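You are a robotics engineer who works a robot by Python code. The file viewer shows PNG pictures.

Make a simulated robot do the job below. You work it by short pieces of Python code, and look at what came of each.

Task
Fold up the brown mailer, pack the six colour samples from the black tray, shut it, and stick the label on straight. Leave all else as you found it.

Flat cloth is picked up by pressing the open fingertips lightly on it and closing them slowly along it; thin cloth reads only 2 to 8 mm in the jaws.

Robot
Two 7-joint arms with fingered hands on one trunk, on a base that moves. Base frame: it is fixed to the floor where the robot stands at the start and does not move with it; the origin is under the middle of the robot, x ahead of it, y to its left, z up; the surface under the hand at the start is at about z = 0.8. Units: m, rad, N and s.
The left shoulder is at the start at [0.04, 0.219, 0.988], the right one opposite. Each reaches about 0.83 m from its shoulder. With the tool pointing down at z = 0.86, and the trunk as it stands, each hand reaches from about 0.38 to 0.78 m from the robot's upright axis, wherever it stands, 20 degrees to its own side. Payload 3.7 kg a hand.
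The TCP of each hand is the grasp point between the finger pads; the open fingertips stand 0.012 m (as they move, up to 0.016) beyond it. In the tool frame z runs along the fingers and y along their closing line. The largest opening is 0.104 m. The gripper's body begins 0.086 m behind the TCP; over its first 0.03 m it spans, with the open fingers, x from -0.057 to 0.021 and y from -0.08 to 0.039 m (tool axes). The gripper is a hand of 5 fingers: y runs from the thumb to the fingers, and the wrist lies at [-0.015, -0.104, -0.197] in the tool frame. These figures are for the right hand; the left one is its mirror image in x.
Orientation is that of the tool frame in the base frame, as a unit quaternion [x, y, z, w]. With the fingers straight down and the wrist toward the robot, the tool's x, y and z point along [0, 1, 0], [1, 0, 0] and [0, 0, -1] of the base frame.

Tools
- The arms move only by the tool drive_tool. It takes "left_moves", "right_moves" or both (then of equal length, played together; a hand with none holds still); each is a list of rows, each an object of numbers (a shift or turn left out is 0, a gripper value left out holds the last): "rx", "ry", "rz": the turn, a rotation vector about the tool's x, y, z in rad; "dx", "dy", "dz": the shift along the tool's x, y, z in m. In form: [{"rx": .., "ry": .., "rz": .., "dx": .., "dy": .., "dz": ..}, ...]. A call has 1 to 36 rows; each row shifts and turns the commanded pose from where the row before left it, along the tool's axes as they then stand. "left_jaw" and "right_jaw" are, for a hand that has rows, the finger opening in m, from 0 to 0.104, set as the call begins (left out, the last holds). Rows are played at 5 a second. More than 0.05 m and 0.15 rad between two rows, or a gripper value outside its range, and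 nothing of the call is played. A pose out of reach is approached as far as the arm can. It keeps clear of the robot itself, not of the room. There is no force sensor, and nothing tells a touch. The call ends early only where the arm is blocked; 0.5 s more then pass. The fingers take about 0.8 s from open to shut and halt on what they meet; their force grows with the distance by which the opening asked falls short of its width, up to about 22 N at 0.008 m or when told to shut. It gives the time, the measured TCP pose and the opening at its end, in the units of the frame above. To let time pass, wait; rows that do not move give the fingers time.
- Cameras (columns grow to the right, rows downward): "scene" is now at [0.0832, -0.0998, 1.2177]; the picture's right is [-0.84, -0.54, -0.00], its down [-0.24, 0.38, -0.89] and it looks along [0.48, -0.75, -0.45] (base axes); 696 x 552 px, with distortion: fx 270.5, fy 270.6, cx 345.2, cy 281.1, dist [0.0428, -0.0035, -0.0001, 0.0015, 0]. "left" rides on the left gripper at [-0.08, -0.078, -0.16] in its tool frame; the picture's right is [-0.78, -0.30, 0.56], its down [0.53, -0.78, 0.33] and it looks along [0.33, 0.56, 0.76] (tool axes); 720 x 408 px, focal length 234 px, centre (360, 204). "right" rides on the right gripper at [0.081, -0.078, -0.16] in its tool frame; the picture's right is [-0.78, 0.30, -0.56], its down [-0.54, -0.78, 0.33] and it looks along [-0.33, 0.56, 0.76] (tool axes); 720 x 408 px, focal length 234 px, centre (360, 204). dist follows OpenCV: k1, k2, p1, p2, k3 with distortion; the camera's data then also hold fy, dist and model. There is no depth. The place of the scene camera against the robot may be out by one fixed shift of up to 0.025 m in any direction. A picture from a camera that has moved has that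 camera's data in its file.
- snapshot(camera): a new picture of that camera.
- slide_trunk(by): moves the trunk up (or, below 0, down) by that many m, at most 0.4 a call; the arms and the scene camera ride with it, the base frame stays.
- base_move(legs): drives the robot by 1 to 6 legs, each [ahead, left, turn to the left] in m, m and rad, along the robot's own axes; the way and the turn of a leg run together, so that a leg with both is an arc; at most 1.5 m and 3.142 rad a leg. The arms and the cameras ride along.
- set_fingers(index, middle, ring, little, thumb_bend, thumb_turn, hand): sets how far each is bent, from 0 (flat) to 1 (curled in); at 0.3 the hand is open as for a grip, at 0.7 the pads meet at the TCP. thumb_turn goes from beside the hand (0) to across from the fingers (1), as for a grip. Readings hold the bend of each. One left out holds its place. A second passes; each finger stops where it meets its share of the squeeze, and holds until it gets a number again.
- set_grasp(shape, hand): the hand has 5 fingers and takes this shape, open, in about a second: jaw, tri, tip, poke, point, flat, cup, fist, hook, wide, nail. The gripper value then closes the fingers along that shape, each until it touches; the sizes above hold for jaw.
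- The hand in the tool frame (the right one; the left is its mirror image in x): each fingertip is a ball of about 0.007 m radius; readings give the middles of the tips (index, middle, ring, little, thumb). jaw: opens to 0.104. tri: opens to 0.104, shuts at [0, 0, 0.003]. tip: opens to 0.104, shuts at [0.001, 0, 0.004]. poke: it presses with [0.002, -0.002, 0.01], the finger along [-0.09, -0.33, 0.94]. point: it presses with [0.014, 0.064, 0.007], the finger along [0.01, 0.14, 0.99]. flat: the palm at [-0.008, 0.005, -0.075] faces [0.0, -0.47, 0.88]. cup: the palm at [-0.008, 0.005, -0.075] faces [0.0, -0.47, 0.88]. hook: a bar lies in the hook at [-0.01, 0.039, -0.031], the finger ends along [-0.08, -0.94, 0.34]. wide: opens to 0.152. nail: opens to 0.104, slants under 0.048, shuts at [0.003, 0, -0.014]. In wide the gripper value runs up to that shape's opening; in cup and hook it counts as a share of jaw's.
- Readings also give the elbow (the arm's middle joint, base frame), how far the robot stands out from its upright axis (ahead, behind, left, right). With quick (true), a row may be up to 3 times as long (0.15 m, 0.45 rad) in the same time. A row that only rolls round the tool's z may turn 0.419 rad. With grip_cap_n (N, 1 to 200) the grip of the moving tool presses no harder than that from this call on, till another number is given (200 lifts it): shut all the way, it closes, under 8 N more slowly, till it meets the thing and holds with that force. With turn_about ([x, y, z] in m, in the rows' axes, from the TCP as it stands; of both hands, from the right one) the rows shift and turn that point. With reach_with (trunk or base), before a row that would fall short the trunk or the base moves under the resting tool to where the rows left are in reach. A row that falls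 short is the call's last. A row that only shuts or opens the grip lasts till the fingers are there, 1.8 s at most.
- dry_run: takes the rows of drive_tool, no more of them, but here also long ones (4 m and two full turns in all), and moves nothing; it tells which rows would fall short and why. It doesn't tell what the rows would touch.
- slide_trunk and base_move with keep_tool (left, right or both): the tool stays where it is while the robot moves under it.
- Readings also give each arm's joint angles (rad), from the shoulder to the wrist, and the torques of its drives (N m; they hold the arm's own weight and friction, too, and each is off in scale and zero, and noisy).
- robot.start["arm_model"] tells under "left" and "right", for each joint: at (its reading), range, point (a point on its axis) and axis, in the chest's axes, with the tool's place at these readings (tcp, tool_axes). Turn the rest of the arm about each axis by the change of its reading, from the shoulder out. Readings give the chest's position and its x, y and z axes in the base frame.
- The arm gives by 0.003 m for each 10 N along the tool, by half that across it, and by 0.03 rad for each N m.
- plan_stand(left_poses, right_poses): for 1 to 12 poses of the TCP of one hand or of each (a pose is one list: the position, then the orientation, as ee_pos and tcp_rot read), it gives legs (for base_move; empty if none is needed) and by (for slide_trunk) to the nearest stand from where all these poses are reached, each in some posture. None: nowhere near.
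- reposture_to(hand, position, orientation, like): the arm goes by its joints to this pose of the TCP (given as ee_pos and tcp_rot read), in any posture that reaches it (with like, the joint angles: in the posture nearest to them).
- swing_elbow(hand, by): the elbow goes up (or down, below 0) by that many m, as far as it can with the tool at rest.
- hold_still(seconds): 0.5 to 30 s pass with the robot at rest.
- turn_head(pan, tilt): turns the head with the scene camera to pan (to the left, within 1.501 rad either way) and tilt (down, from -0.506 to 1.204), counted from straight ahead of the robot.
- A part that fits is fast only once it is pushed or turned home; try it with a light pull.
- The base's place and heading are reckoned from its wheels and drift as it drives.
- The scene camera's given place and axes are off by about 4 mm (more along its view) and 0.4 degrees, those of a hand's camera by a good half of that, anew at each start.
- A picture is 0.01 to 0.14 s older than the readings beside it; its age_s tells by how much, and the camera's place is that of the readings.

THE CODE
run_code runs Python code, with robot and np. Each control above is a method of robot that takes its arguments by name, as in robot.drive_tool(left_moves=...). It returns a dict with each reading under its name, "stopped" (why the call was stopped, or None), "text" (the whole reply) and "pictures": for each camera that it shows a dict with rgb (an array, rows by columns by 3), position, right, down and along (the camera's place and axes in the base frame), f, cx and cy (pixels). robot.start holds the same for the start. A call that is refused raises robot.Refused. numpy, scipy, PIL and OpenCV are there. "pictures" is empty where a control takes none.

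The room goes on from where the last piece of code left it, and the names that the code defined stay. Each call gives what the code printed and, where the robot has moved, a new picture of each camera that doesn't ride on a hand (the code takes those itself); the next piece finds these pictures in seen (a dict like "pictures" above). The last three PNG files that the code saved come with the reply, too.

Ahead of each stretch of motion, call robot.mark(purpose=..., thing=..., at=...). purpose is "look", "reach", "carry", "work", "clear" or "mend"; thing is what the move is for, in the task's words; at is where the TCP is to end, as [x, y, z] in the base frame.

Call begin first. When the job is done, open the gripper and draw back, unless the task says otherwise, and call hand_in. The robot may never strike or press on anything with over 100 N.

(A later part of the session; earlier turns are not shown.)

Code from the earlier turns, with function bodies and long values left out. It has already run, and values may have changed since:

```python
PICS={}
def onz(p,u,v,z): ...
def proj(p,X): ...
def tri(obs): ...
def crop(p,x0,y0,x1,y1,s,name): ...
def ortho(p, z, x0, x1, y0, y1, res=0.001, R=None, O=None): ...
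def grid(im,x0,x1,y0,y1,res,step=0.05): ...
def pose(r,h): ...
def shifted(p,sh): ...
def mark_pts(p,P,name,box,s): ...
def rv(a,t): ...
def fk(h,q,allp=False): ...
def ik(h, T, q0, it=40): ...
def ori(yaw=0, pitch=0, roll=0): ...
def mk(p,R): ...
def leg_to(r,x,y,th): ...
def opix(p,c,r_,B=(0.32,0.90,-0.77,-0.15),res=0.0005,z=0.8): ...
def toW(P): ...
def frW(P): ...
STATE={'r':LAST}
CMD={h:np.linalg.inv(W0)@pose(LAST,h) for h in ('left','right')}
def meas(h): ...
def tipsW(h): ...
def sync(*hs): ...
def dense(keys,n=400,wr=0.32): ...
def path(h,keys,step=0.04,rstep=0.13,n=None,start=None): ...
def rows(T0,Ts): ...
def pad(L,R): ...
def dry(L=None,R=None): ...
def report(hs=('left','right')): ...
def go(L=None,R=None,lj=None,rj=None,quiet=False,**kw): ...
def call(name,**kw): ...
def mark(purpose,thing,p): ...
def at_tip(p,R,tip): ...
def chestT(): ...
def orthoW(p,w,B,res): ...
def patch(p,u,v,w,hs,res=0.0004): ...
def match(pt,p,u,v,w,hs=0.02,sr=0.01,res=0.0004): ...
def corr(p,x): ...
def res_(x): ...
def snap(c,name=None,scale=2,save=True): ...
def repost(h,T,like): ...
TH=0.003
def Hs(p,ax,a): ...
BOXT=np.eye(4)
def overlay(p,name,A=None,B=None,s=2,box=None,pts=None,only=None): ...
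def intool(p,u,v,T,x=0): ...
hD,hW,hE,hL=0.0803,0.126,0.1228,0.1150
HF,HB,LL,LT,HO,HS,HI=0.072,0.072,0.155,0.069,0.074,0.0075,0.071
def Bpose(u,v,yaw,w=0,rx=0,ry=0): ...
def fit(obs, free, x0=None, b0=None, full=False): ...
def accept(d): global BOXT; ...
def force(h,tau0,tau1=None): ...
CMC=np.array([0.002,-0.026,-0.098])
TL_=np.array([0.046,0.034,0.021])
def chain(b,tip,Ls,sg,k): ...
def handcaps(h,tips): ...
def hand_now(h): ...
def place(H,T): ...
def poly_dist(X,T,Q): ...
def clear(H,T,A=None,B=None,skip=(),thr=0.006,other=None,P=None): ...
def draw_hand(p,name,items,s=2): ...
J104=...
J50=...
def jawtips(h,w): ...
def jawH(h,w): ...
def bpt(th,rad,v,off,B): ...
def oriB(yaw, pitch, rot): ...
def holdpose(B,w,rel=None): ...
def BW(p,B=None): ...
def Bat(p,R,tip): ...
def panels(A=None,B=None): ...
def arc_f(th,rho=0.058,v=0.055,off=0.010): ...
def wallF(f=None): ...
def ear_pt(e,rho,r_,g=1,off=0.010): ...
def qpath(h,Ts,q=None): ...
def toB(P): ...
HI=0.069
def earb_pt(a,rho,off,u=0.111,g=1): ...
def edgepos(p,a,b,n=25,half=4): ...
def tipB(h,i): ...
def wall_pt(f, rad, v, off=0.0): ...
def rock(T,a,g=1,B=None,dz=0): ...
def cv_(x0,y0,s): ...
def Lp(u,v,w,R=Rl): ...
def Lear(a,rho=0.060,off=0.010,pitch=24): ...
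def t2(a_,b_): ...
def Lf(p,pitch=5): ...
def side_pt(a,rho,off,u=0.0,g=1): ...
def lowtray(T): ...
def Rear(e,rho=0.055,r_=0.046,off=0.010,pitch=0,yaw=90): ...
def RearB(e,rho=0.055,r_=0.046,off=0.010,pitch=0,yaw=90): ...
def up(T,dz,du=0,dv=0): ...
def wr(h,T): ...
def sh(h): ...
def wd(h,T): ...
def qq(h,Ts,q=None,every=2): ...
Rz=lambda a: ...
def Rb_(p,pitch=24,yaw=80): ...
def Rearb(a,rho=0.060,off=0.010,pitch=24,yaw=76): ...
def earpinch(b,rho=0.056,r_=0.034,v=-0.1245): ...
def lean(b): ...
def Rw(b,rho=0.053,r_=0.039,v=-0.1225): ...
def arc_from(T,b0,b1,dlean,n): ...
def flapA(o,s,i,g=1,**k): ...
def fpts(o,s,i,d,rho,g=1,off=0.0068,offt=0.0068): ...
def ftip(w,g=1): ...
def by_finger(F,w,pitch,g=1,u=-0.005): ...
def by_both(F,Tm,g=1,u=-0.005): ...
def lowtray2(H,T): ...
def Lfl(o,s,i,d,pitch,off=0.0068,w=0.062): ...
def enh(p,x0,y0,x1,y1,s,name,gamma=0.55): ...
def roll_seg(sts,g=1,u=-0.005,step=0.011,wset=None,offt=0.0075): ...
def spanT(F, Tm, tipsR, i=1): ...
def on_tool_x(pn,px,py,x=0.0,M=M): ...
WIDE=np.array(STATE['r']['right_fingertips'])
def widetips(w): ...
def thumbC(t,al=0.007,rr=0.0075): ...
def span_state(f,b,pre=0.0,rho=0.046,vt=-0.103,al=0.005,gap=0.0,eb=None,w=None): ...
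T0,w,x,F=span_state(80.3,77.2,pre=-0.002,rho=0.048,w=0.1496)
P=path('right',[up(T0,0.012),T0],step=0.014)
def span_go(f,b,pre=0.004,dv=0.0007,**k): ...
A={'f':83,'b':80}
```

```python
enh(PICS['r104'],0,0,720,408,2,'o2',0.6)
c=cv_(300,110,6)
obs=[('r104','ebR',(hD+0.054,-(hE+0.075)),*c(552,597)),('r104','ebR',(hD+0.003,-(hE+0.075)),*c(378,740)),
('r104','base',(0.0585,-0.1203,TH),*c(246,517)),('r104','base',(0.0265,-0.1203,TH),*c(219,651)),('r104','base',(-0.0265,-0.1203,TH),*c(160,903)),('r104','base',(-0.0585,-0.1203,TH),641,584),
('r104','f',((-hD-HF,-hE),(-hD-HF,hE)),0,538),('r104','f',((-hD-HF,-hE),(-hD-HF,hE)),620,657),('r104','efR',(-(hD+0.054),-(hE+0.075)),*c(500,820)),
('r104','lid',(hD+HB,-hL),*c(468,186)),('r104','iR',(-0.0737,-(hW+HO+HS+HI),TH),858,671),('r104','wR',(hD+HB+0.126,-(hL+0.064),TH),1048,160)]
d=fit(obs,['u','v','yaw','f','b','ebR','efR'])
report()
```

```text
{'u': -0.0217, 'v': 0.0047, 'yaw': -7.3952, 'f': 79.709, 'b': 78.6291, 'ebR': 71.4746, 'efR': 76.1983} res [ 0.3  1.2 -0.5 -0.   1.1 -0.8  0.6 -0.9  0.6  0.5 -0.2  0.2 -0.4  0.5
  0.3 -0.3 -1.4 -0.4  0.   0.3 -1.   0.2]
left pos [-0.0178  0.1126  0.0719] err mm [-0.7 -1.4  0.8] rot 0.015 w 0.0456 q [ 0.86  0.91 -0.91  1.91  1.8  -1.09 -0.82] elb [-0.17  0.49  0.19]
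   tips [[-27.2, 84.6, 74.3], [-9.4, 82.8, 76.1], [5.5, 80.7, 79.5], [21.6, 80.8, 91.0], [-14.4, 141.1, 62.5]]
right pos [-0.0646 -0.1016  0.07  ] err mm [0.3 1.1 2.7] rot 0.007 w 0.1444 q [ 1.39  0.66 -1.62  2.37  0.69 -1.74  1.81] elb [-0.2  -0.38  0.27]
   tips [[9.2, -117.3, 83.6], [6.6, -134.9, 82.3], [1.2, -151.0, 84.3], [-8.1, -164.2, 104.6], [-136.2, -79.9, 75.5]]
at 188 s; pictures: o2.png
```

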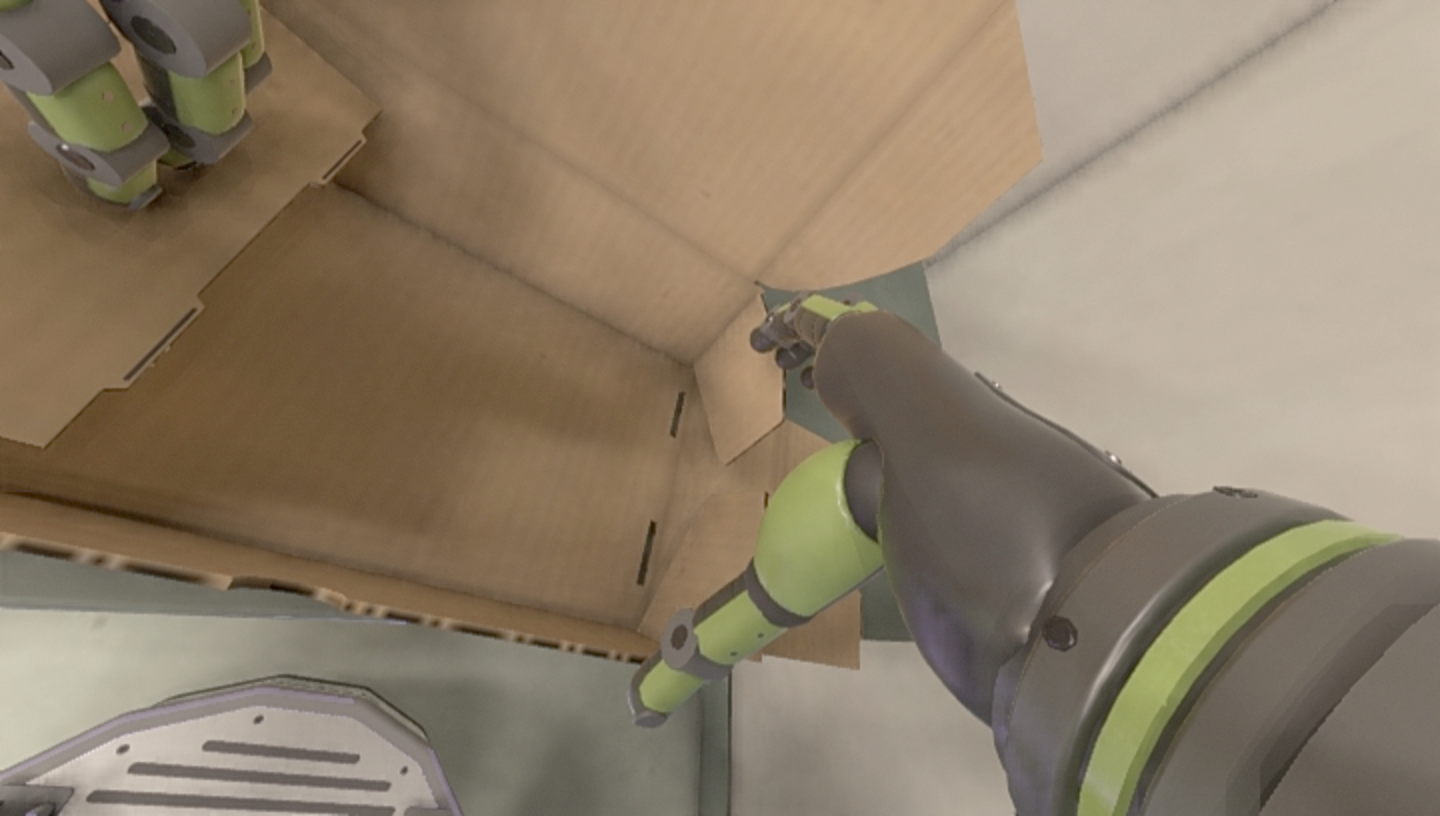

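```python
accept(d)
r=STATE['r'];print(np.round(np.array(r['right_fingertips'])*1e3,1));print(np.round(widetips(0.1393)*1e3,1));print({k:v for k,v in r.items() if 'bend' in k or 'finger' in k and 'tips' not in k})
print([np.round(tipB('right',i)*1e3,1) for i in range(5)])
P=panels(None,np.eye(4))
for rho in (0.04,0.046,0.051):print(rho,(P['ebR'][0]@np.r_[hD+0.070-0.003*rho/0.051,-(hE+rho),TH/2,1])[:3].round(4))
print((P['f'][0]@np.r_[-hD-HF,-0.1,0,1])[:3].round(4))
print(r['text'])
```

```text
[[  6.3  75.7 -10.4]
 [-11.3  78.2  -9.1]
 [-28.2  77.8 -11.2]
 [-43.5  73.5 -31.8]
 [  0.1 -74.5  -8.6]]
[[  6.3  76.6  -8.8]
 [-12.2  76.8  -7.1]
 [-27.9  76.9 -11. ]
 [-45.4  70.4 -30.4]
 [ -0.8 -76.8  -8.4]]
{'left_bend': [0.53, 0.53, 0.53, 0.53, 0.52, 1.0], 'right_bend': [0.2, 0.19, 0.18, 0.08, 0.0, 1.0]}
[array([  46.4, -117.1,   85.1]), array([  46.1, -134.8,   83.8]), array([  42.8, -151.4,   85.8]), array([  35.2, -165.8,  106.1]), array([-102.6,  -98.6,   77. ])]
0.04 [ 0.0569 -0.1369  0.0767]
0.046 [ 0.0513 -0.1388  0.0775]
0.051 [ 0.0466 -0.1404  0.0781]
[-0.0961 -0.1     0.0733]
clock: 188.0
left_ee_pos: [0.3899, -0.4484, 0.8739]
left_tcp_rot: [0.976, -0.178, -0.018, 0.121]
left_gripper_width: 0.0456
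left_shape: jaw
left_bend: [0.53, 0.53, 0.53, 0.53, 0.52, 1.0]
left_fingertips: [[-0.0061, 0.0286, 0.0046], [0.0118, 0.0288, 0.003], [0.0268, 0.03, -0.0001], [0.0429, 0.0309, -0.0116], [0.0001, -0.0301, 0.0022]]
left_joint angles: [0.857, 0.913, -0.911, 1.911, 1.805, -1.093, -0.819]
left_joint torques: [11.24, 1.36, 4.53, 4.43, 0.55, 0.56, 0.02]
left_elbow: [0.3336, -0.0497, 0.9963]
right_ee_pos: [0.2923, -0.6447, 0.872]
right_tcp_rot: [0.87, 0.493, 0.012, 0.017]
right_gripper_width: 0.1444
right_shape: wide
right_bend: [0.2, 0.19, 0.18, 0.08, 0.0, 1.0]
right_fingertips: [[0.0063, 0.0757, -0.0104], [-0.0113, 0.0782, -0.0091], [-0.0282, 0.0778, -0.0112], [-0.0435, 0.0735, -0.0318], [0.0001, -0.0745, -0.0086]]
right_joint angles: [1.389, 0.661, -1.62, 2.374, 0.688, -1.745, 1.808]
right_joint torques: [11.99, 0.61, 6.93, 2.08, -1.11, -0.18, -0.23]
right_elbow: [0.0941, -0.8777, 1.0699]
right joints allow a turn about the tool's z of: [1.222, -4.712]
trunk travel left (down, up): [-0.355, 0.116]
robot x, y, heading: [-0.028, -0.3972, -0.397]
stands out: [0.48, 0.37, 0.539, 0.46]
chest position: [-0.0274, -0.3971, 1.1195]
chest axes: [[0.9242, -0.3819, -0.0013], [0.3819, 0.9242, -0.0006], [0.0014, 0.0, 1.0]]
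head pan, tilt: [0.002, 0.85]
at 188 s; pictures: none, as the robot has not moved
```

```python
WIDE[1,0]=-0.0114;WIDE[4,0]=0;WIDE[4,1]=-0.0805;WIDE[1,2]=-0.013
def span_go(f,b,pre=0.004,dv=-0.0015,du=0,rho=0.046,al=0.009,w=None,n=1,**k):
    T,w_,x,F=span_state(f,b,pre=pre,rho=rho,al=al,w=w,**k);T=up(T,-0.001,du,dv);w=w or w_
    go(R=path('right',[T],n=n),rj=w,quiet=True);M=meas('right');print(f,b,'w',round(w,4),round(w_,4),STATE['r']['right_gripper_width'],'err',np.round((M[:3,3]-T[:3,3])*1e3,1),'F',np.round(F*1e3,1),'mid',np.round(tipB('right',1)*1e3,1),'th',np.round(tipB('right',4)*1e3,1))
    print('   ',np.round(np.array(STATE['r']['right_fingertips'])*1e3,1).tolist())
span_go(79.7,78.6,pre=0.001,w=0.148)
snap('right','r105',save=False);snap('left','l105',save=False)
overlay(PICS['r105'],'o1',None,s=6,box=(300,110,460,270),only=['ebR','efR','f'],pts=tipsW('right'))
overlay(PICS['l105'],'o3',None,s=6,box=(250,40,450,200),only=['ebR','efR','f'],pts=tipsW('right'))
```

```text
79.7 78.6 w 0.148 0.1521 0.1466 err [-2.   0.5  2. ] F [  52.7 -138.8   83.2] mid [  50.  -140.    83.4] th [-108.  -102.7   74.5]
    [[5.7, 79.7, -11.8], [-11.0, 80.2, -11.7], [-28.7, 80.3, -15.1], [-44.8, 74.9, -34.7], [-0.3, -82.1, -13.4]]
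at 189 s; pictures: scene, o1.png, o3.png
```

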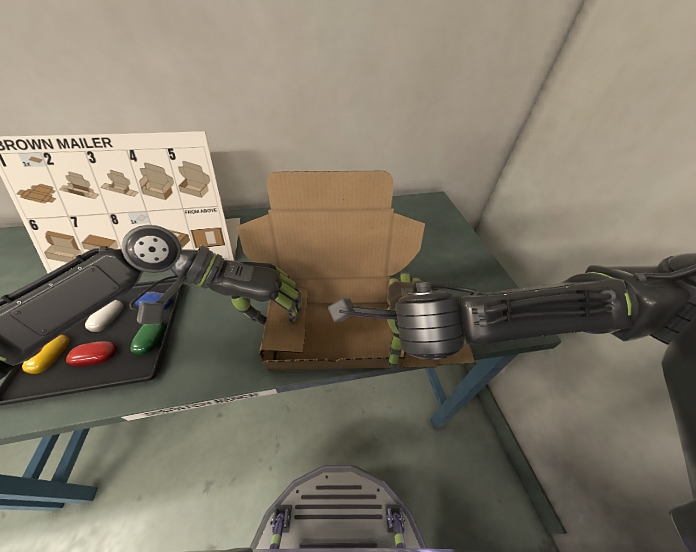

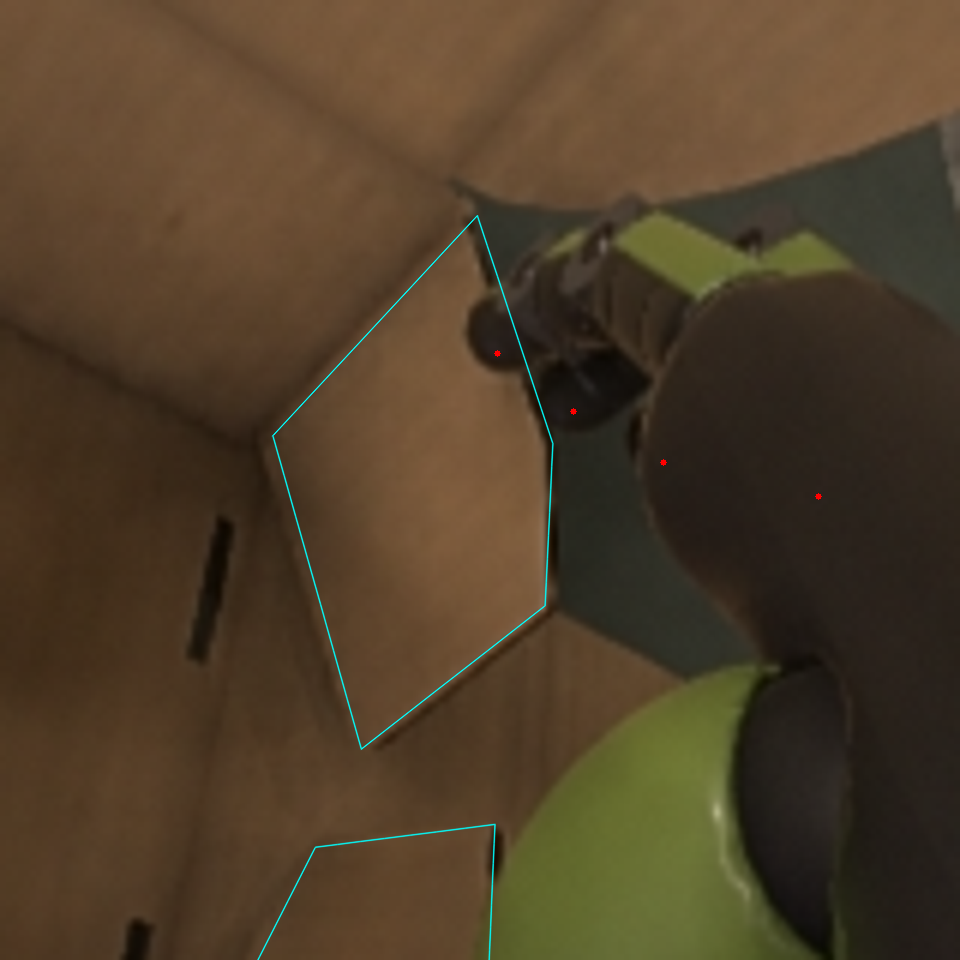

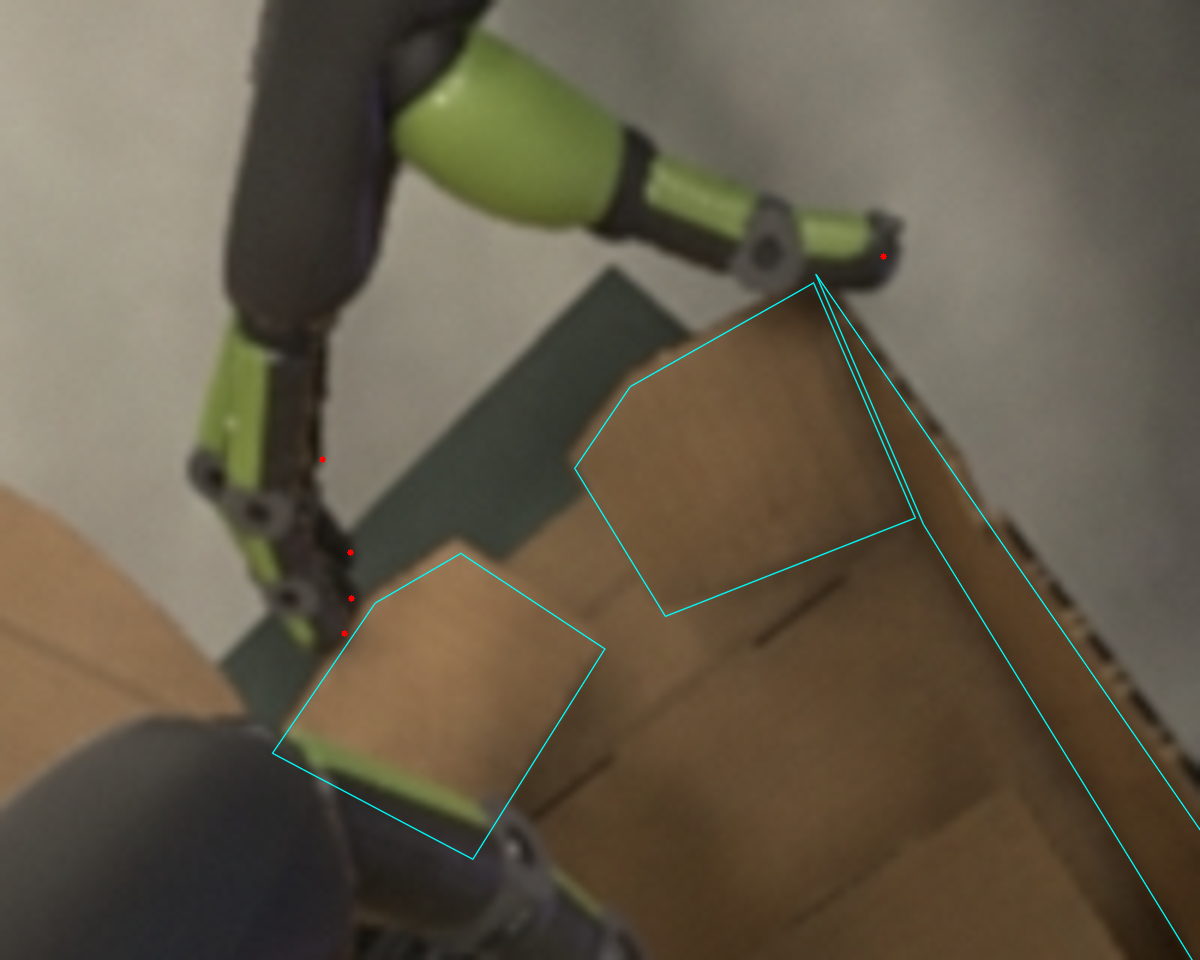

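```python
accept({'u':-0.0255,'v':0.0064,'yaw':-6.45,'ebR':70,'f':80,'b':78.5})
print([np.round(tipB('right',i)*1e3,1) for i in (1,4)])
span_go(83,81,pre=0.006,dv=-0.001,rho=0.047,al=0.009)
span_go(86,85,pre=0.006,dv=-0.001,rho=0.047,al=0.009)
snap('right','r106',save=False);snap('left','l106',save=False)
A={'f':86,'b':85}
overlay(PICS['r106'],'o1',A,s=6,box=(300,110,460,270),only=['ebR','efR','f'],pts=tipsW('right'))
overlay(PICS['r106'],'o2',A,s=2)
overlay(PICS['l106'],'o3',A,s=4.5,box=(250,40,510,270),only=['ebR','efR','f'],pts=tipsW('right'))
```

```text
[array([  51.6, -142. ,   83.4]), array([-105.8, -102.1,   74.5])]
83 81 w 0.1439 0.1439 0.1461 err [-0.9  0.8  3.4] F [  48.8 -140.3   77. ] mid [  50.7 -140.8   83.2] th [-104.3 -100.5   74.8]
    [[5.7, 76.9, -9.9], [-10.3, 82.1, -13.0], [-27.6, 80.3, -13.0], [-44.0, 72.7, -33.2], [0.1, -77.9, -10.6]]
86 85 w 0.1343 0.1343 0.1435 err [-1.   0.5  4. ] F [  43.3 -140.3   74.6] mid [  48.5 -141.9   83.3] th [-101.7 -100.7   76.9]
    [[5.5, 75.7, -8.0], [-10.7, 80.8, -10.7], [-27.0, 73.7, -9.1], [-43.1, 69.8, -29.0], [0.4, -74.7, -8.5]]
at 190 s; pictures: scene, o1.png, o2.png, o3.png
```

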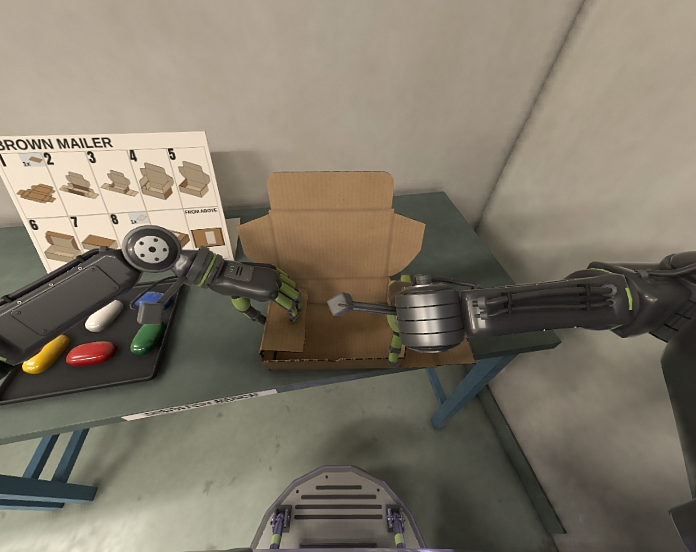

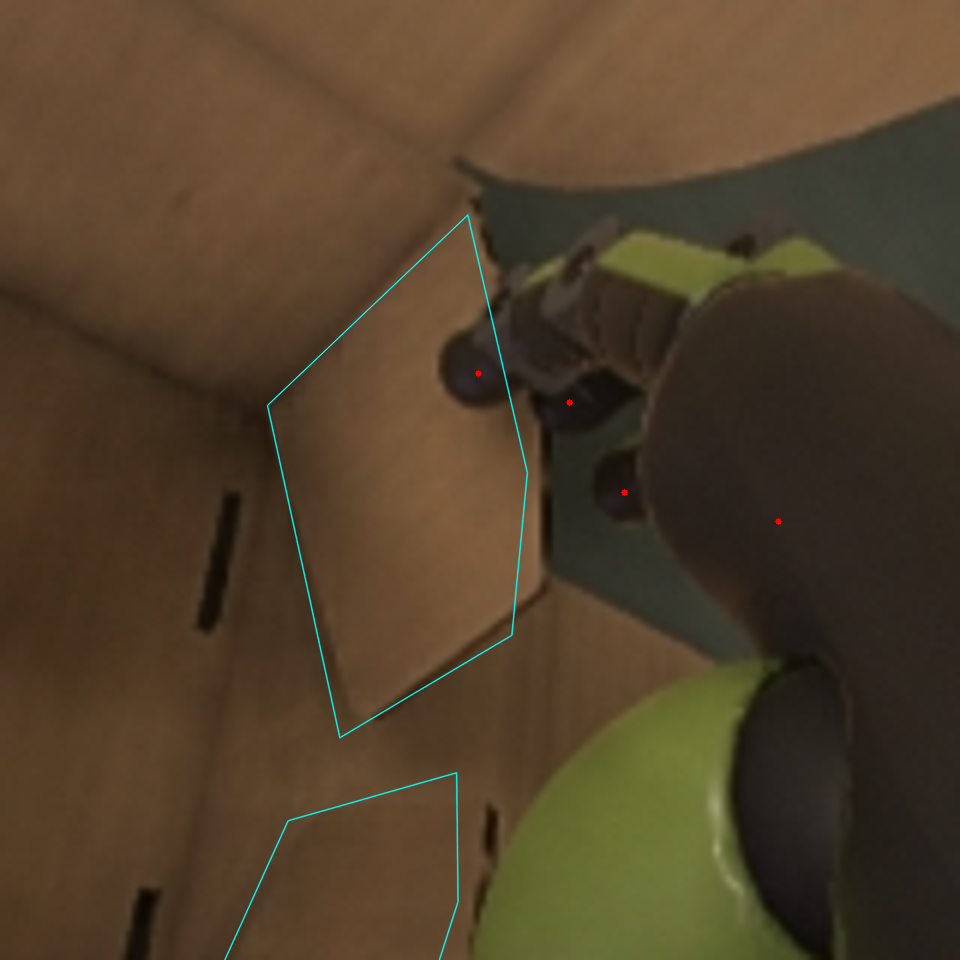

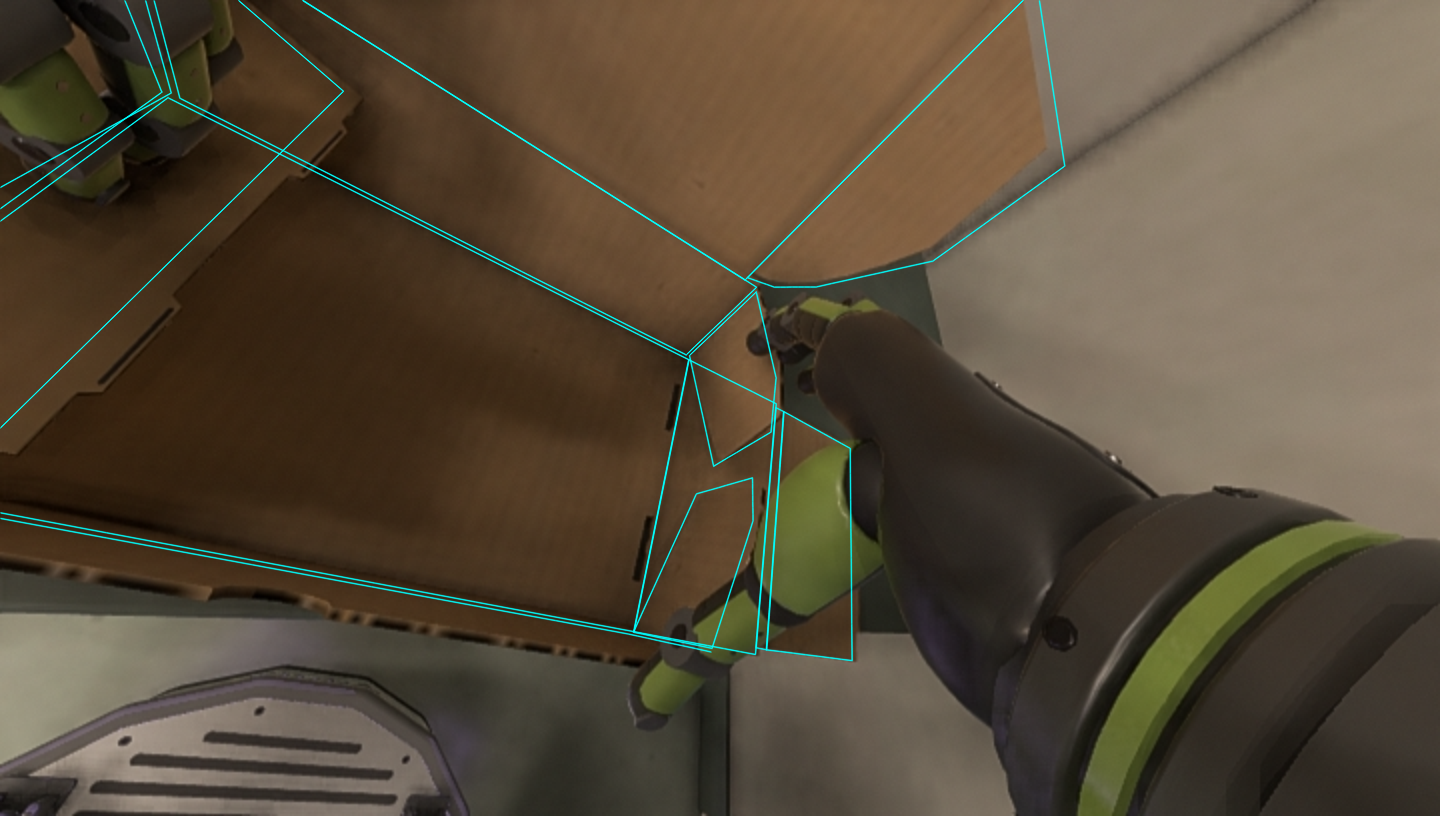

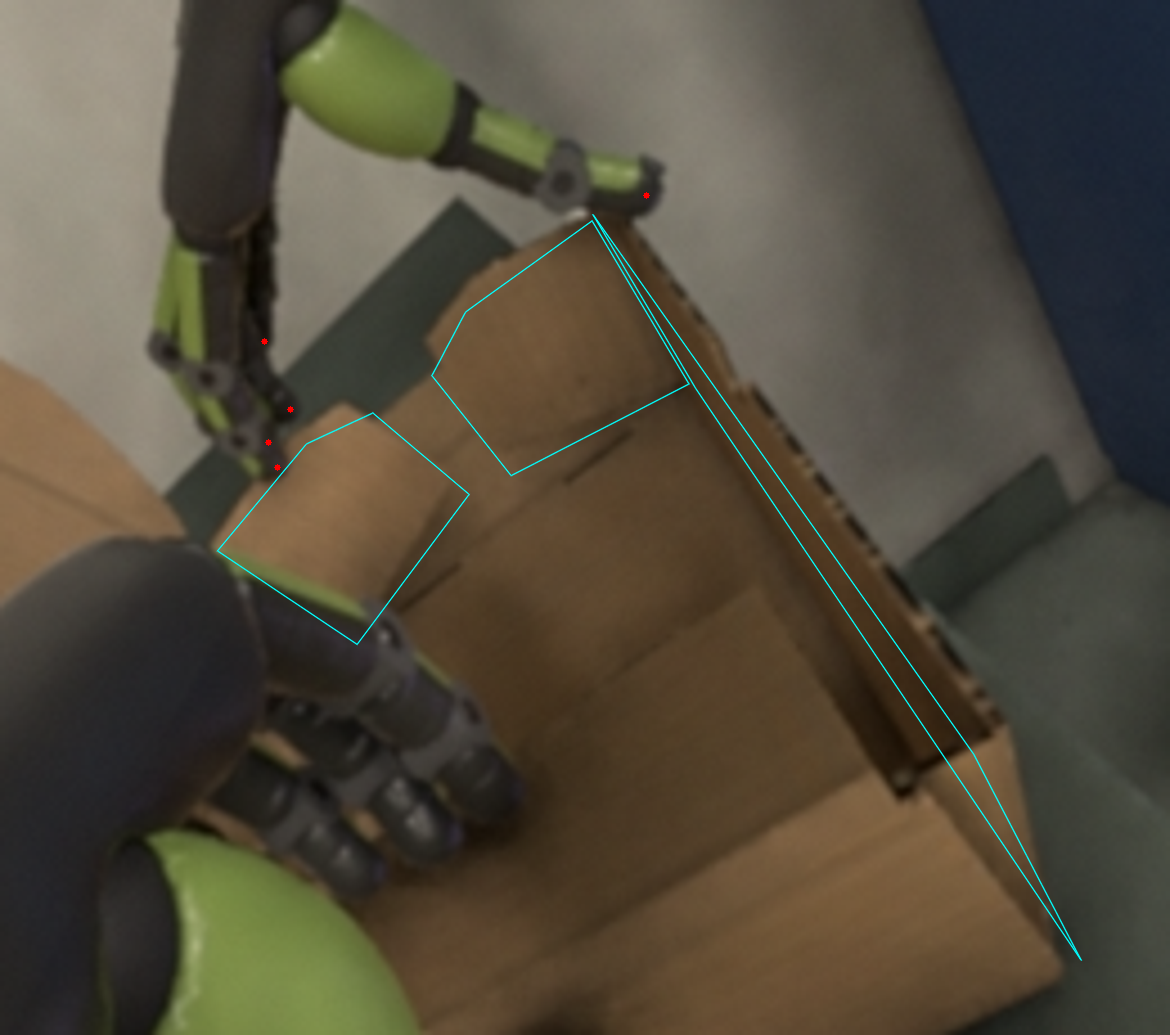

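```python
span_go(88,87,pre=0.005,dv=-0.001,rho=0.047,al=0.017,n=2)
def span_look(k,A):
    snap('right','r%d'%k,save=False);snap('left','l%d'%k,save=False)
    overlay(PICS['r%d'%k],'o1',A,s=6,box=(300,110,460,270),only=['ebR','efR','f'],pts=tipsW('right'))
    overlay(PICS['r%d'%k],'o2',A,s=2)
    overlay(PICS['l%d'%k],'o3',A,s=4.5,box=(250,40,510,270),only=['ebR','efR','f'],pts=tipsW('right'))
span_look(107,{'f':86,'b':85})
```

```text
88 87 w 0.1341 0.1341 0.1357 err [-1.3  2.1  5. ] F [  40.6 -140.3   74.2] mid [  42.2 -140.2   81.4] th [-103.8  -97.9   70.5]
    [[6.8, 71.6, -6.0], [-10.9, 77.7, -8.1], [-27.0, 69.9, -5.8], [-42.8, 64.0, -24.0], [0.4, -74.3, -7.6]]
at 191 s; pictures: scene, o1.png, o2.png, o3.png
```

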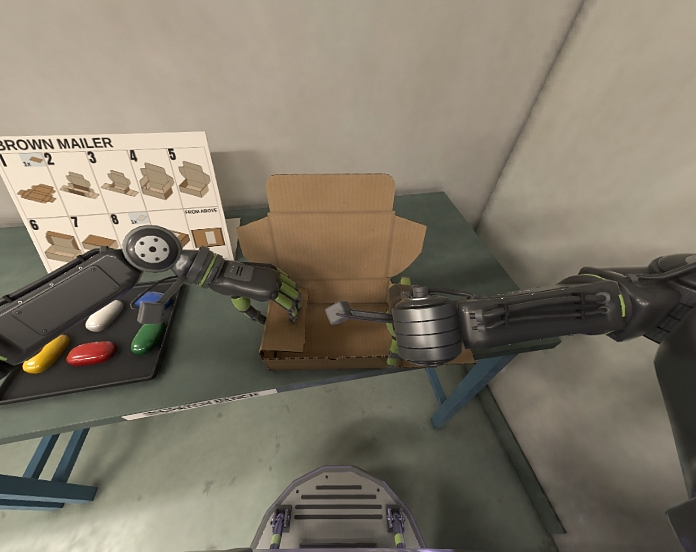

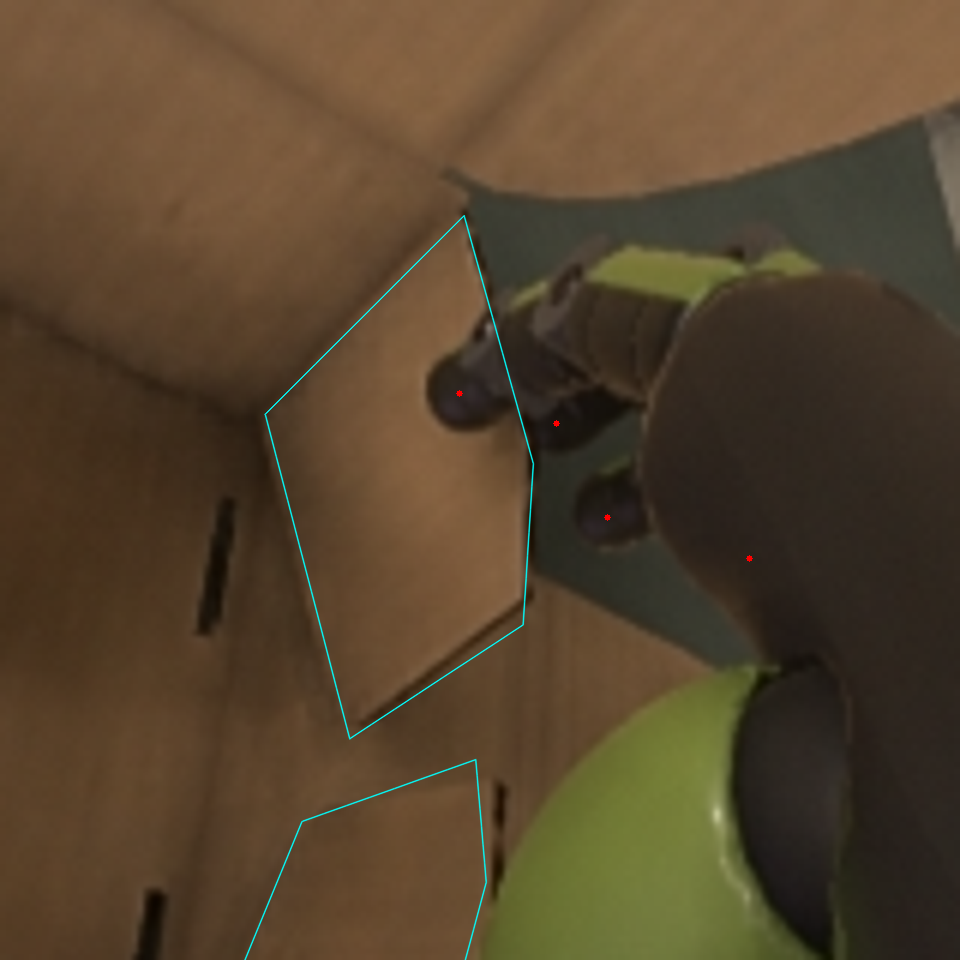

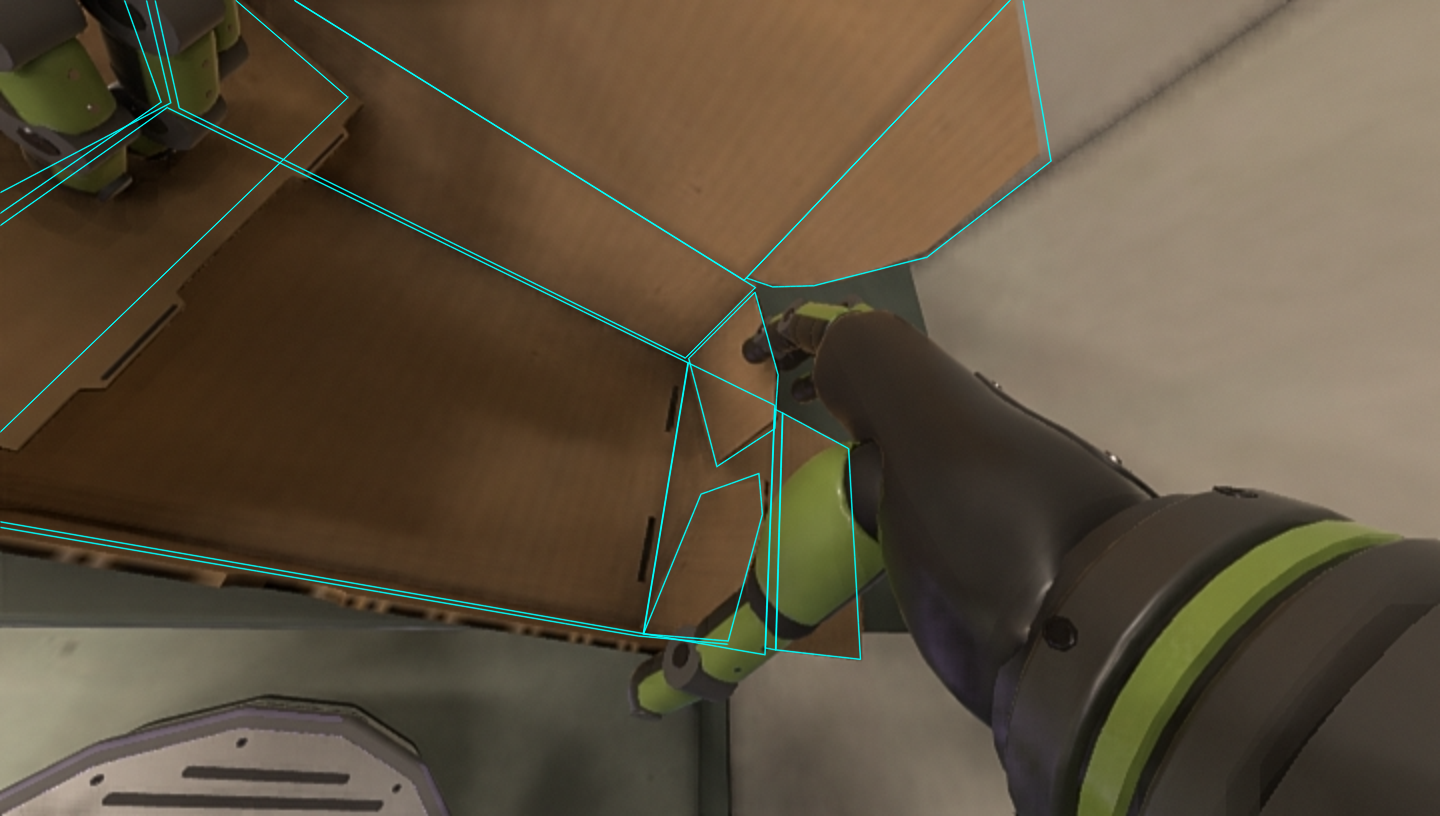

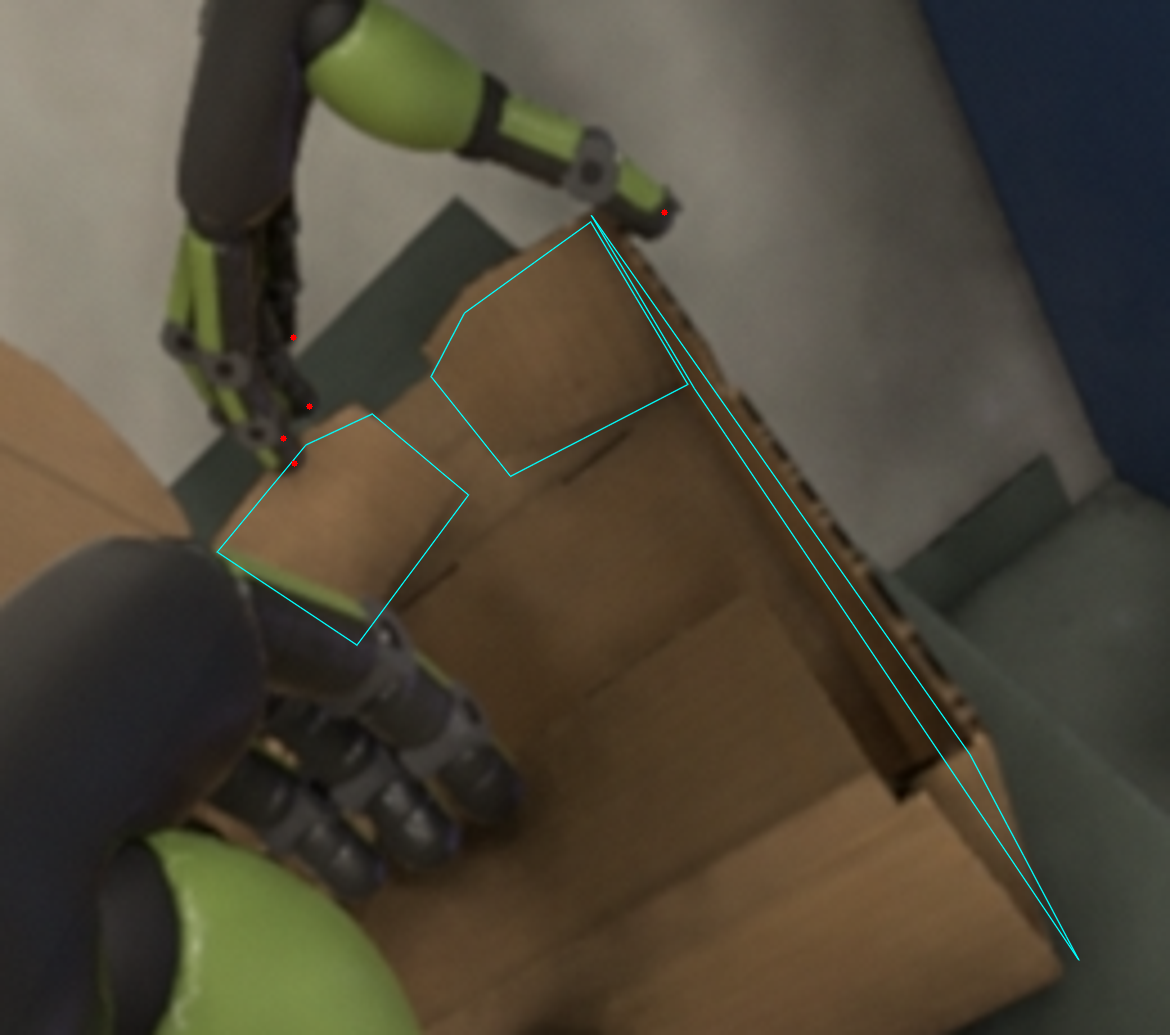

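```python
def span_close(w,dz=0,du=0,dv=0,n=1):
    T=up(CMD['right'],dz,du,dv);go(R=path('right',[T],n=n),rj=w,quiet=True);M=meas('right');print('w',round(w,4),STATE['r']['right_gripper_width'],'err',np.round((M[:3,3]-T[:3,3])*1e3,1),'mid',np.round(tipB('right',1)*1e3,1),'th',np.round(tipB('right',4)*1e3,1))
    print('   ',np.round(np.array(STATE['r']['right_fingertips'])*1e3,1).tolist())
span_close(0.121,dz=0.0015,n=2)
span_look(108,{'f':88,'b':87})
```

```text
w 0.121 0.1218 err [-0.3  1.   6. ] mid [  34.4 -139.5   78.7] th [ -85.  -102.1   65.5]
    [[4.2, 60.5, 0.0], [-10.9, 68.4, -3.0], [-27.3, 64.2, -1.8], [-43.2, 60.6, -22.0], [0.7, -56.9, 0.7]]
at 193 s; pictures: scene, o1.png, o2.png, o3.png
```

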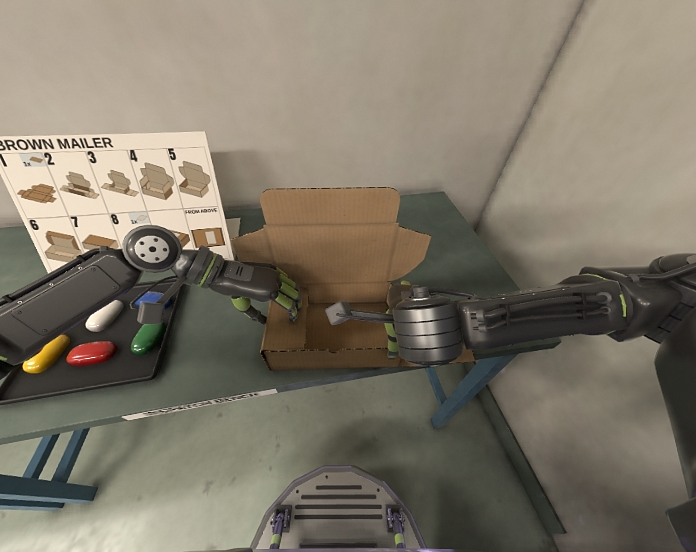

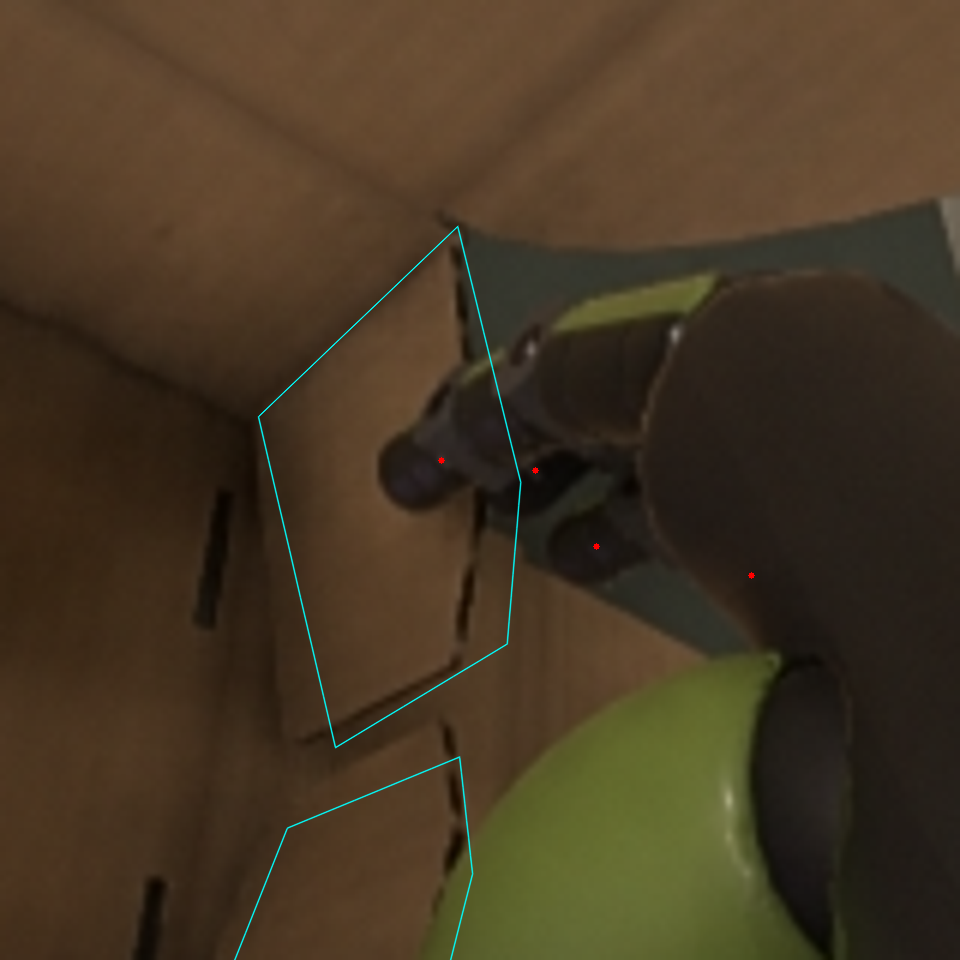

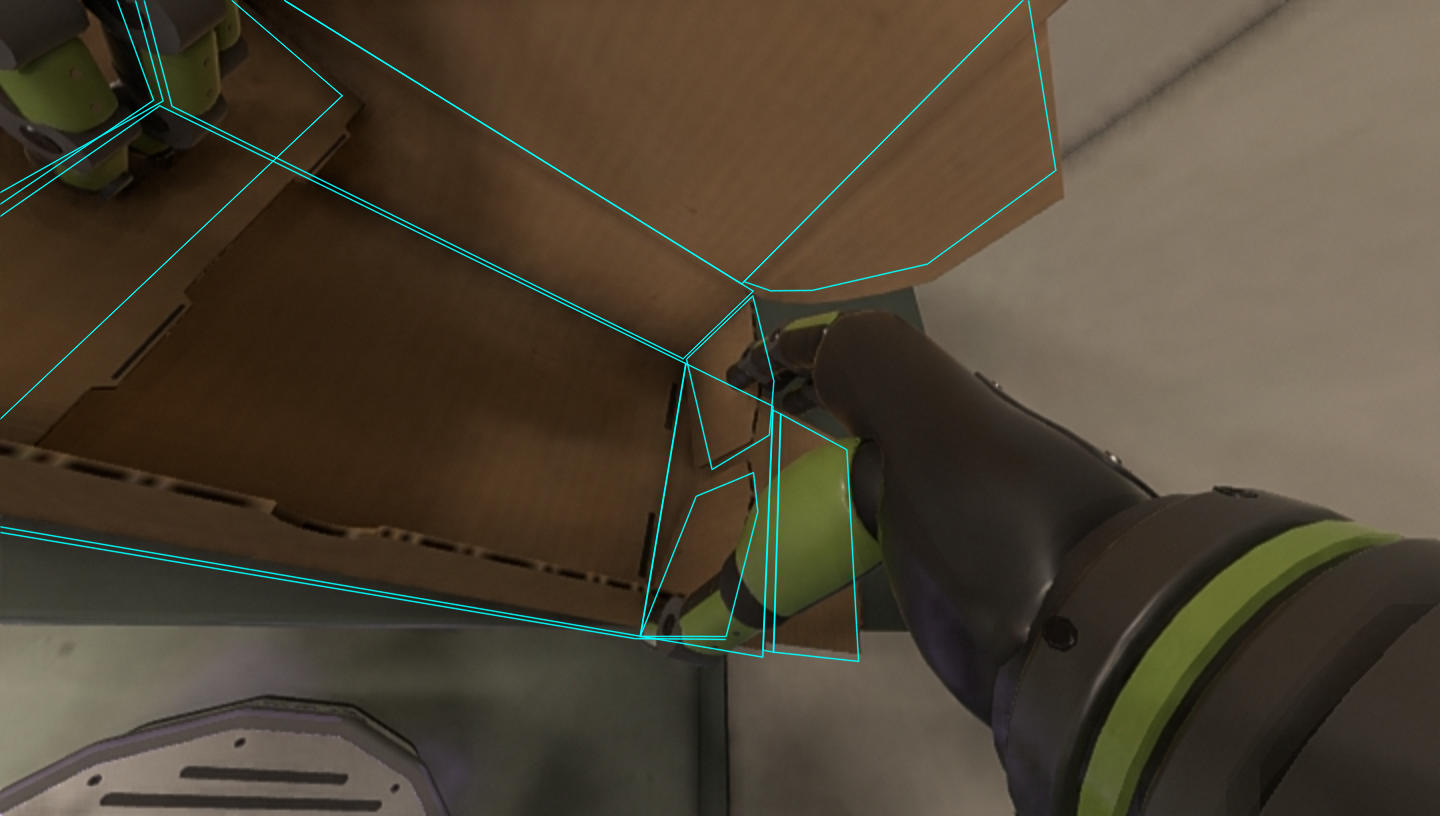

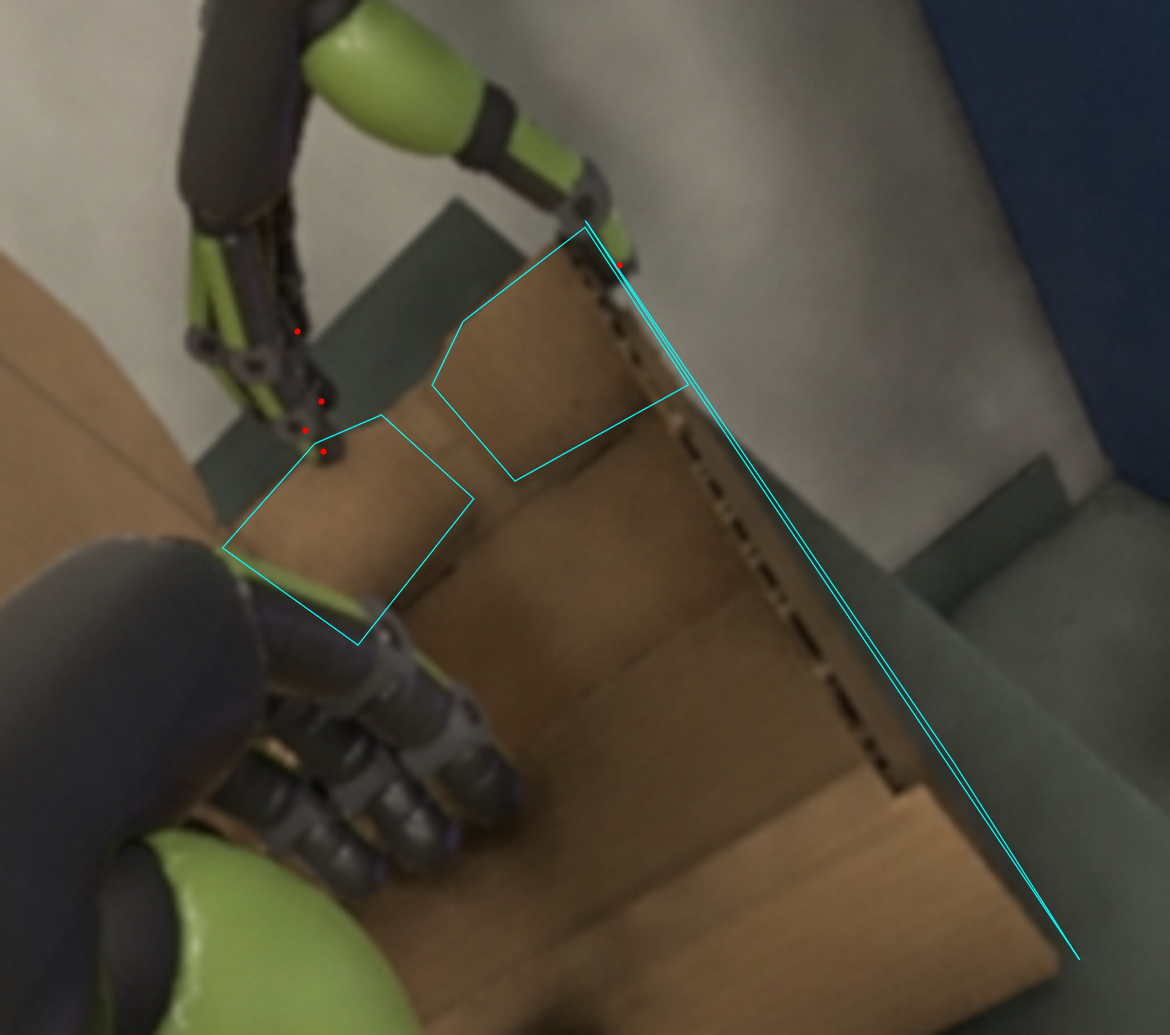

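```python
r=robot.snapshot(camera='right');print([k for k in r]);
if 'right_fingertips' in r: STATE['r']=r;report()
snap('right','r109',save=False);snap('left','l109',save=False);snap('scene','s109',save=False)
enh(PICS['r109'],0,0,720,408,2,'o1',0.6);enh(PICS['l109'],250,100,530,340,4.2,'o2',0.6);enh(PICS['s109'],220,250,440,390,5,'o3',0.8)
```

```text
['stopped', 'text', 'taken', 'pictures']
at 193 s; pictures: o1.png, o2.png, o3.png
```

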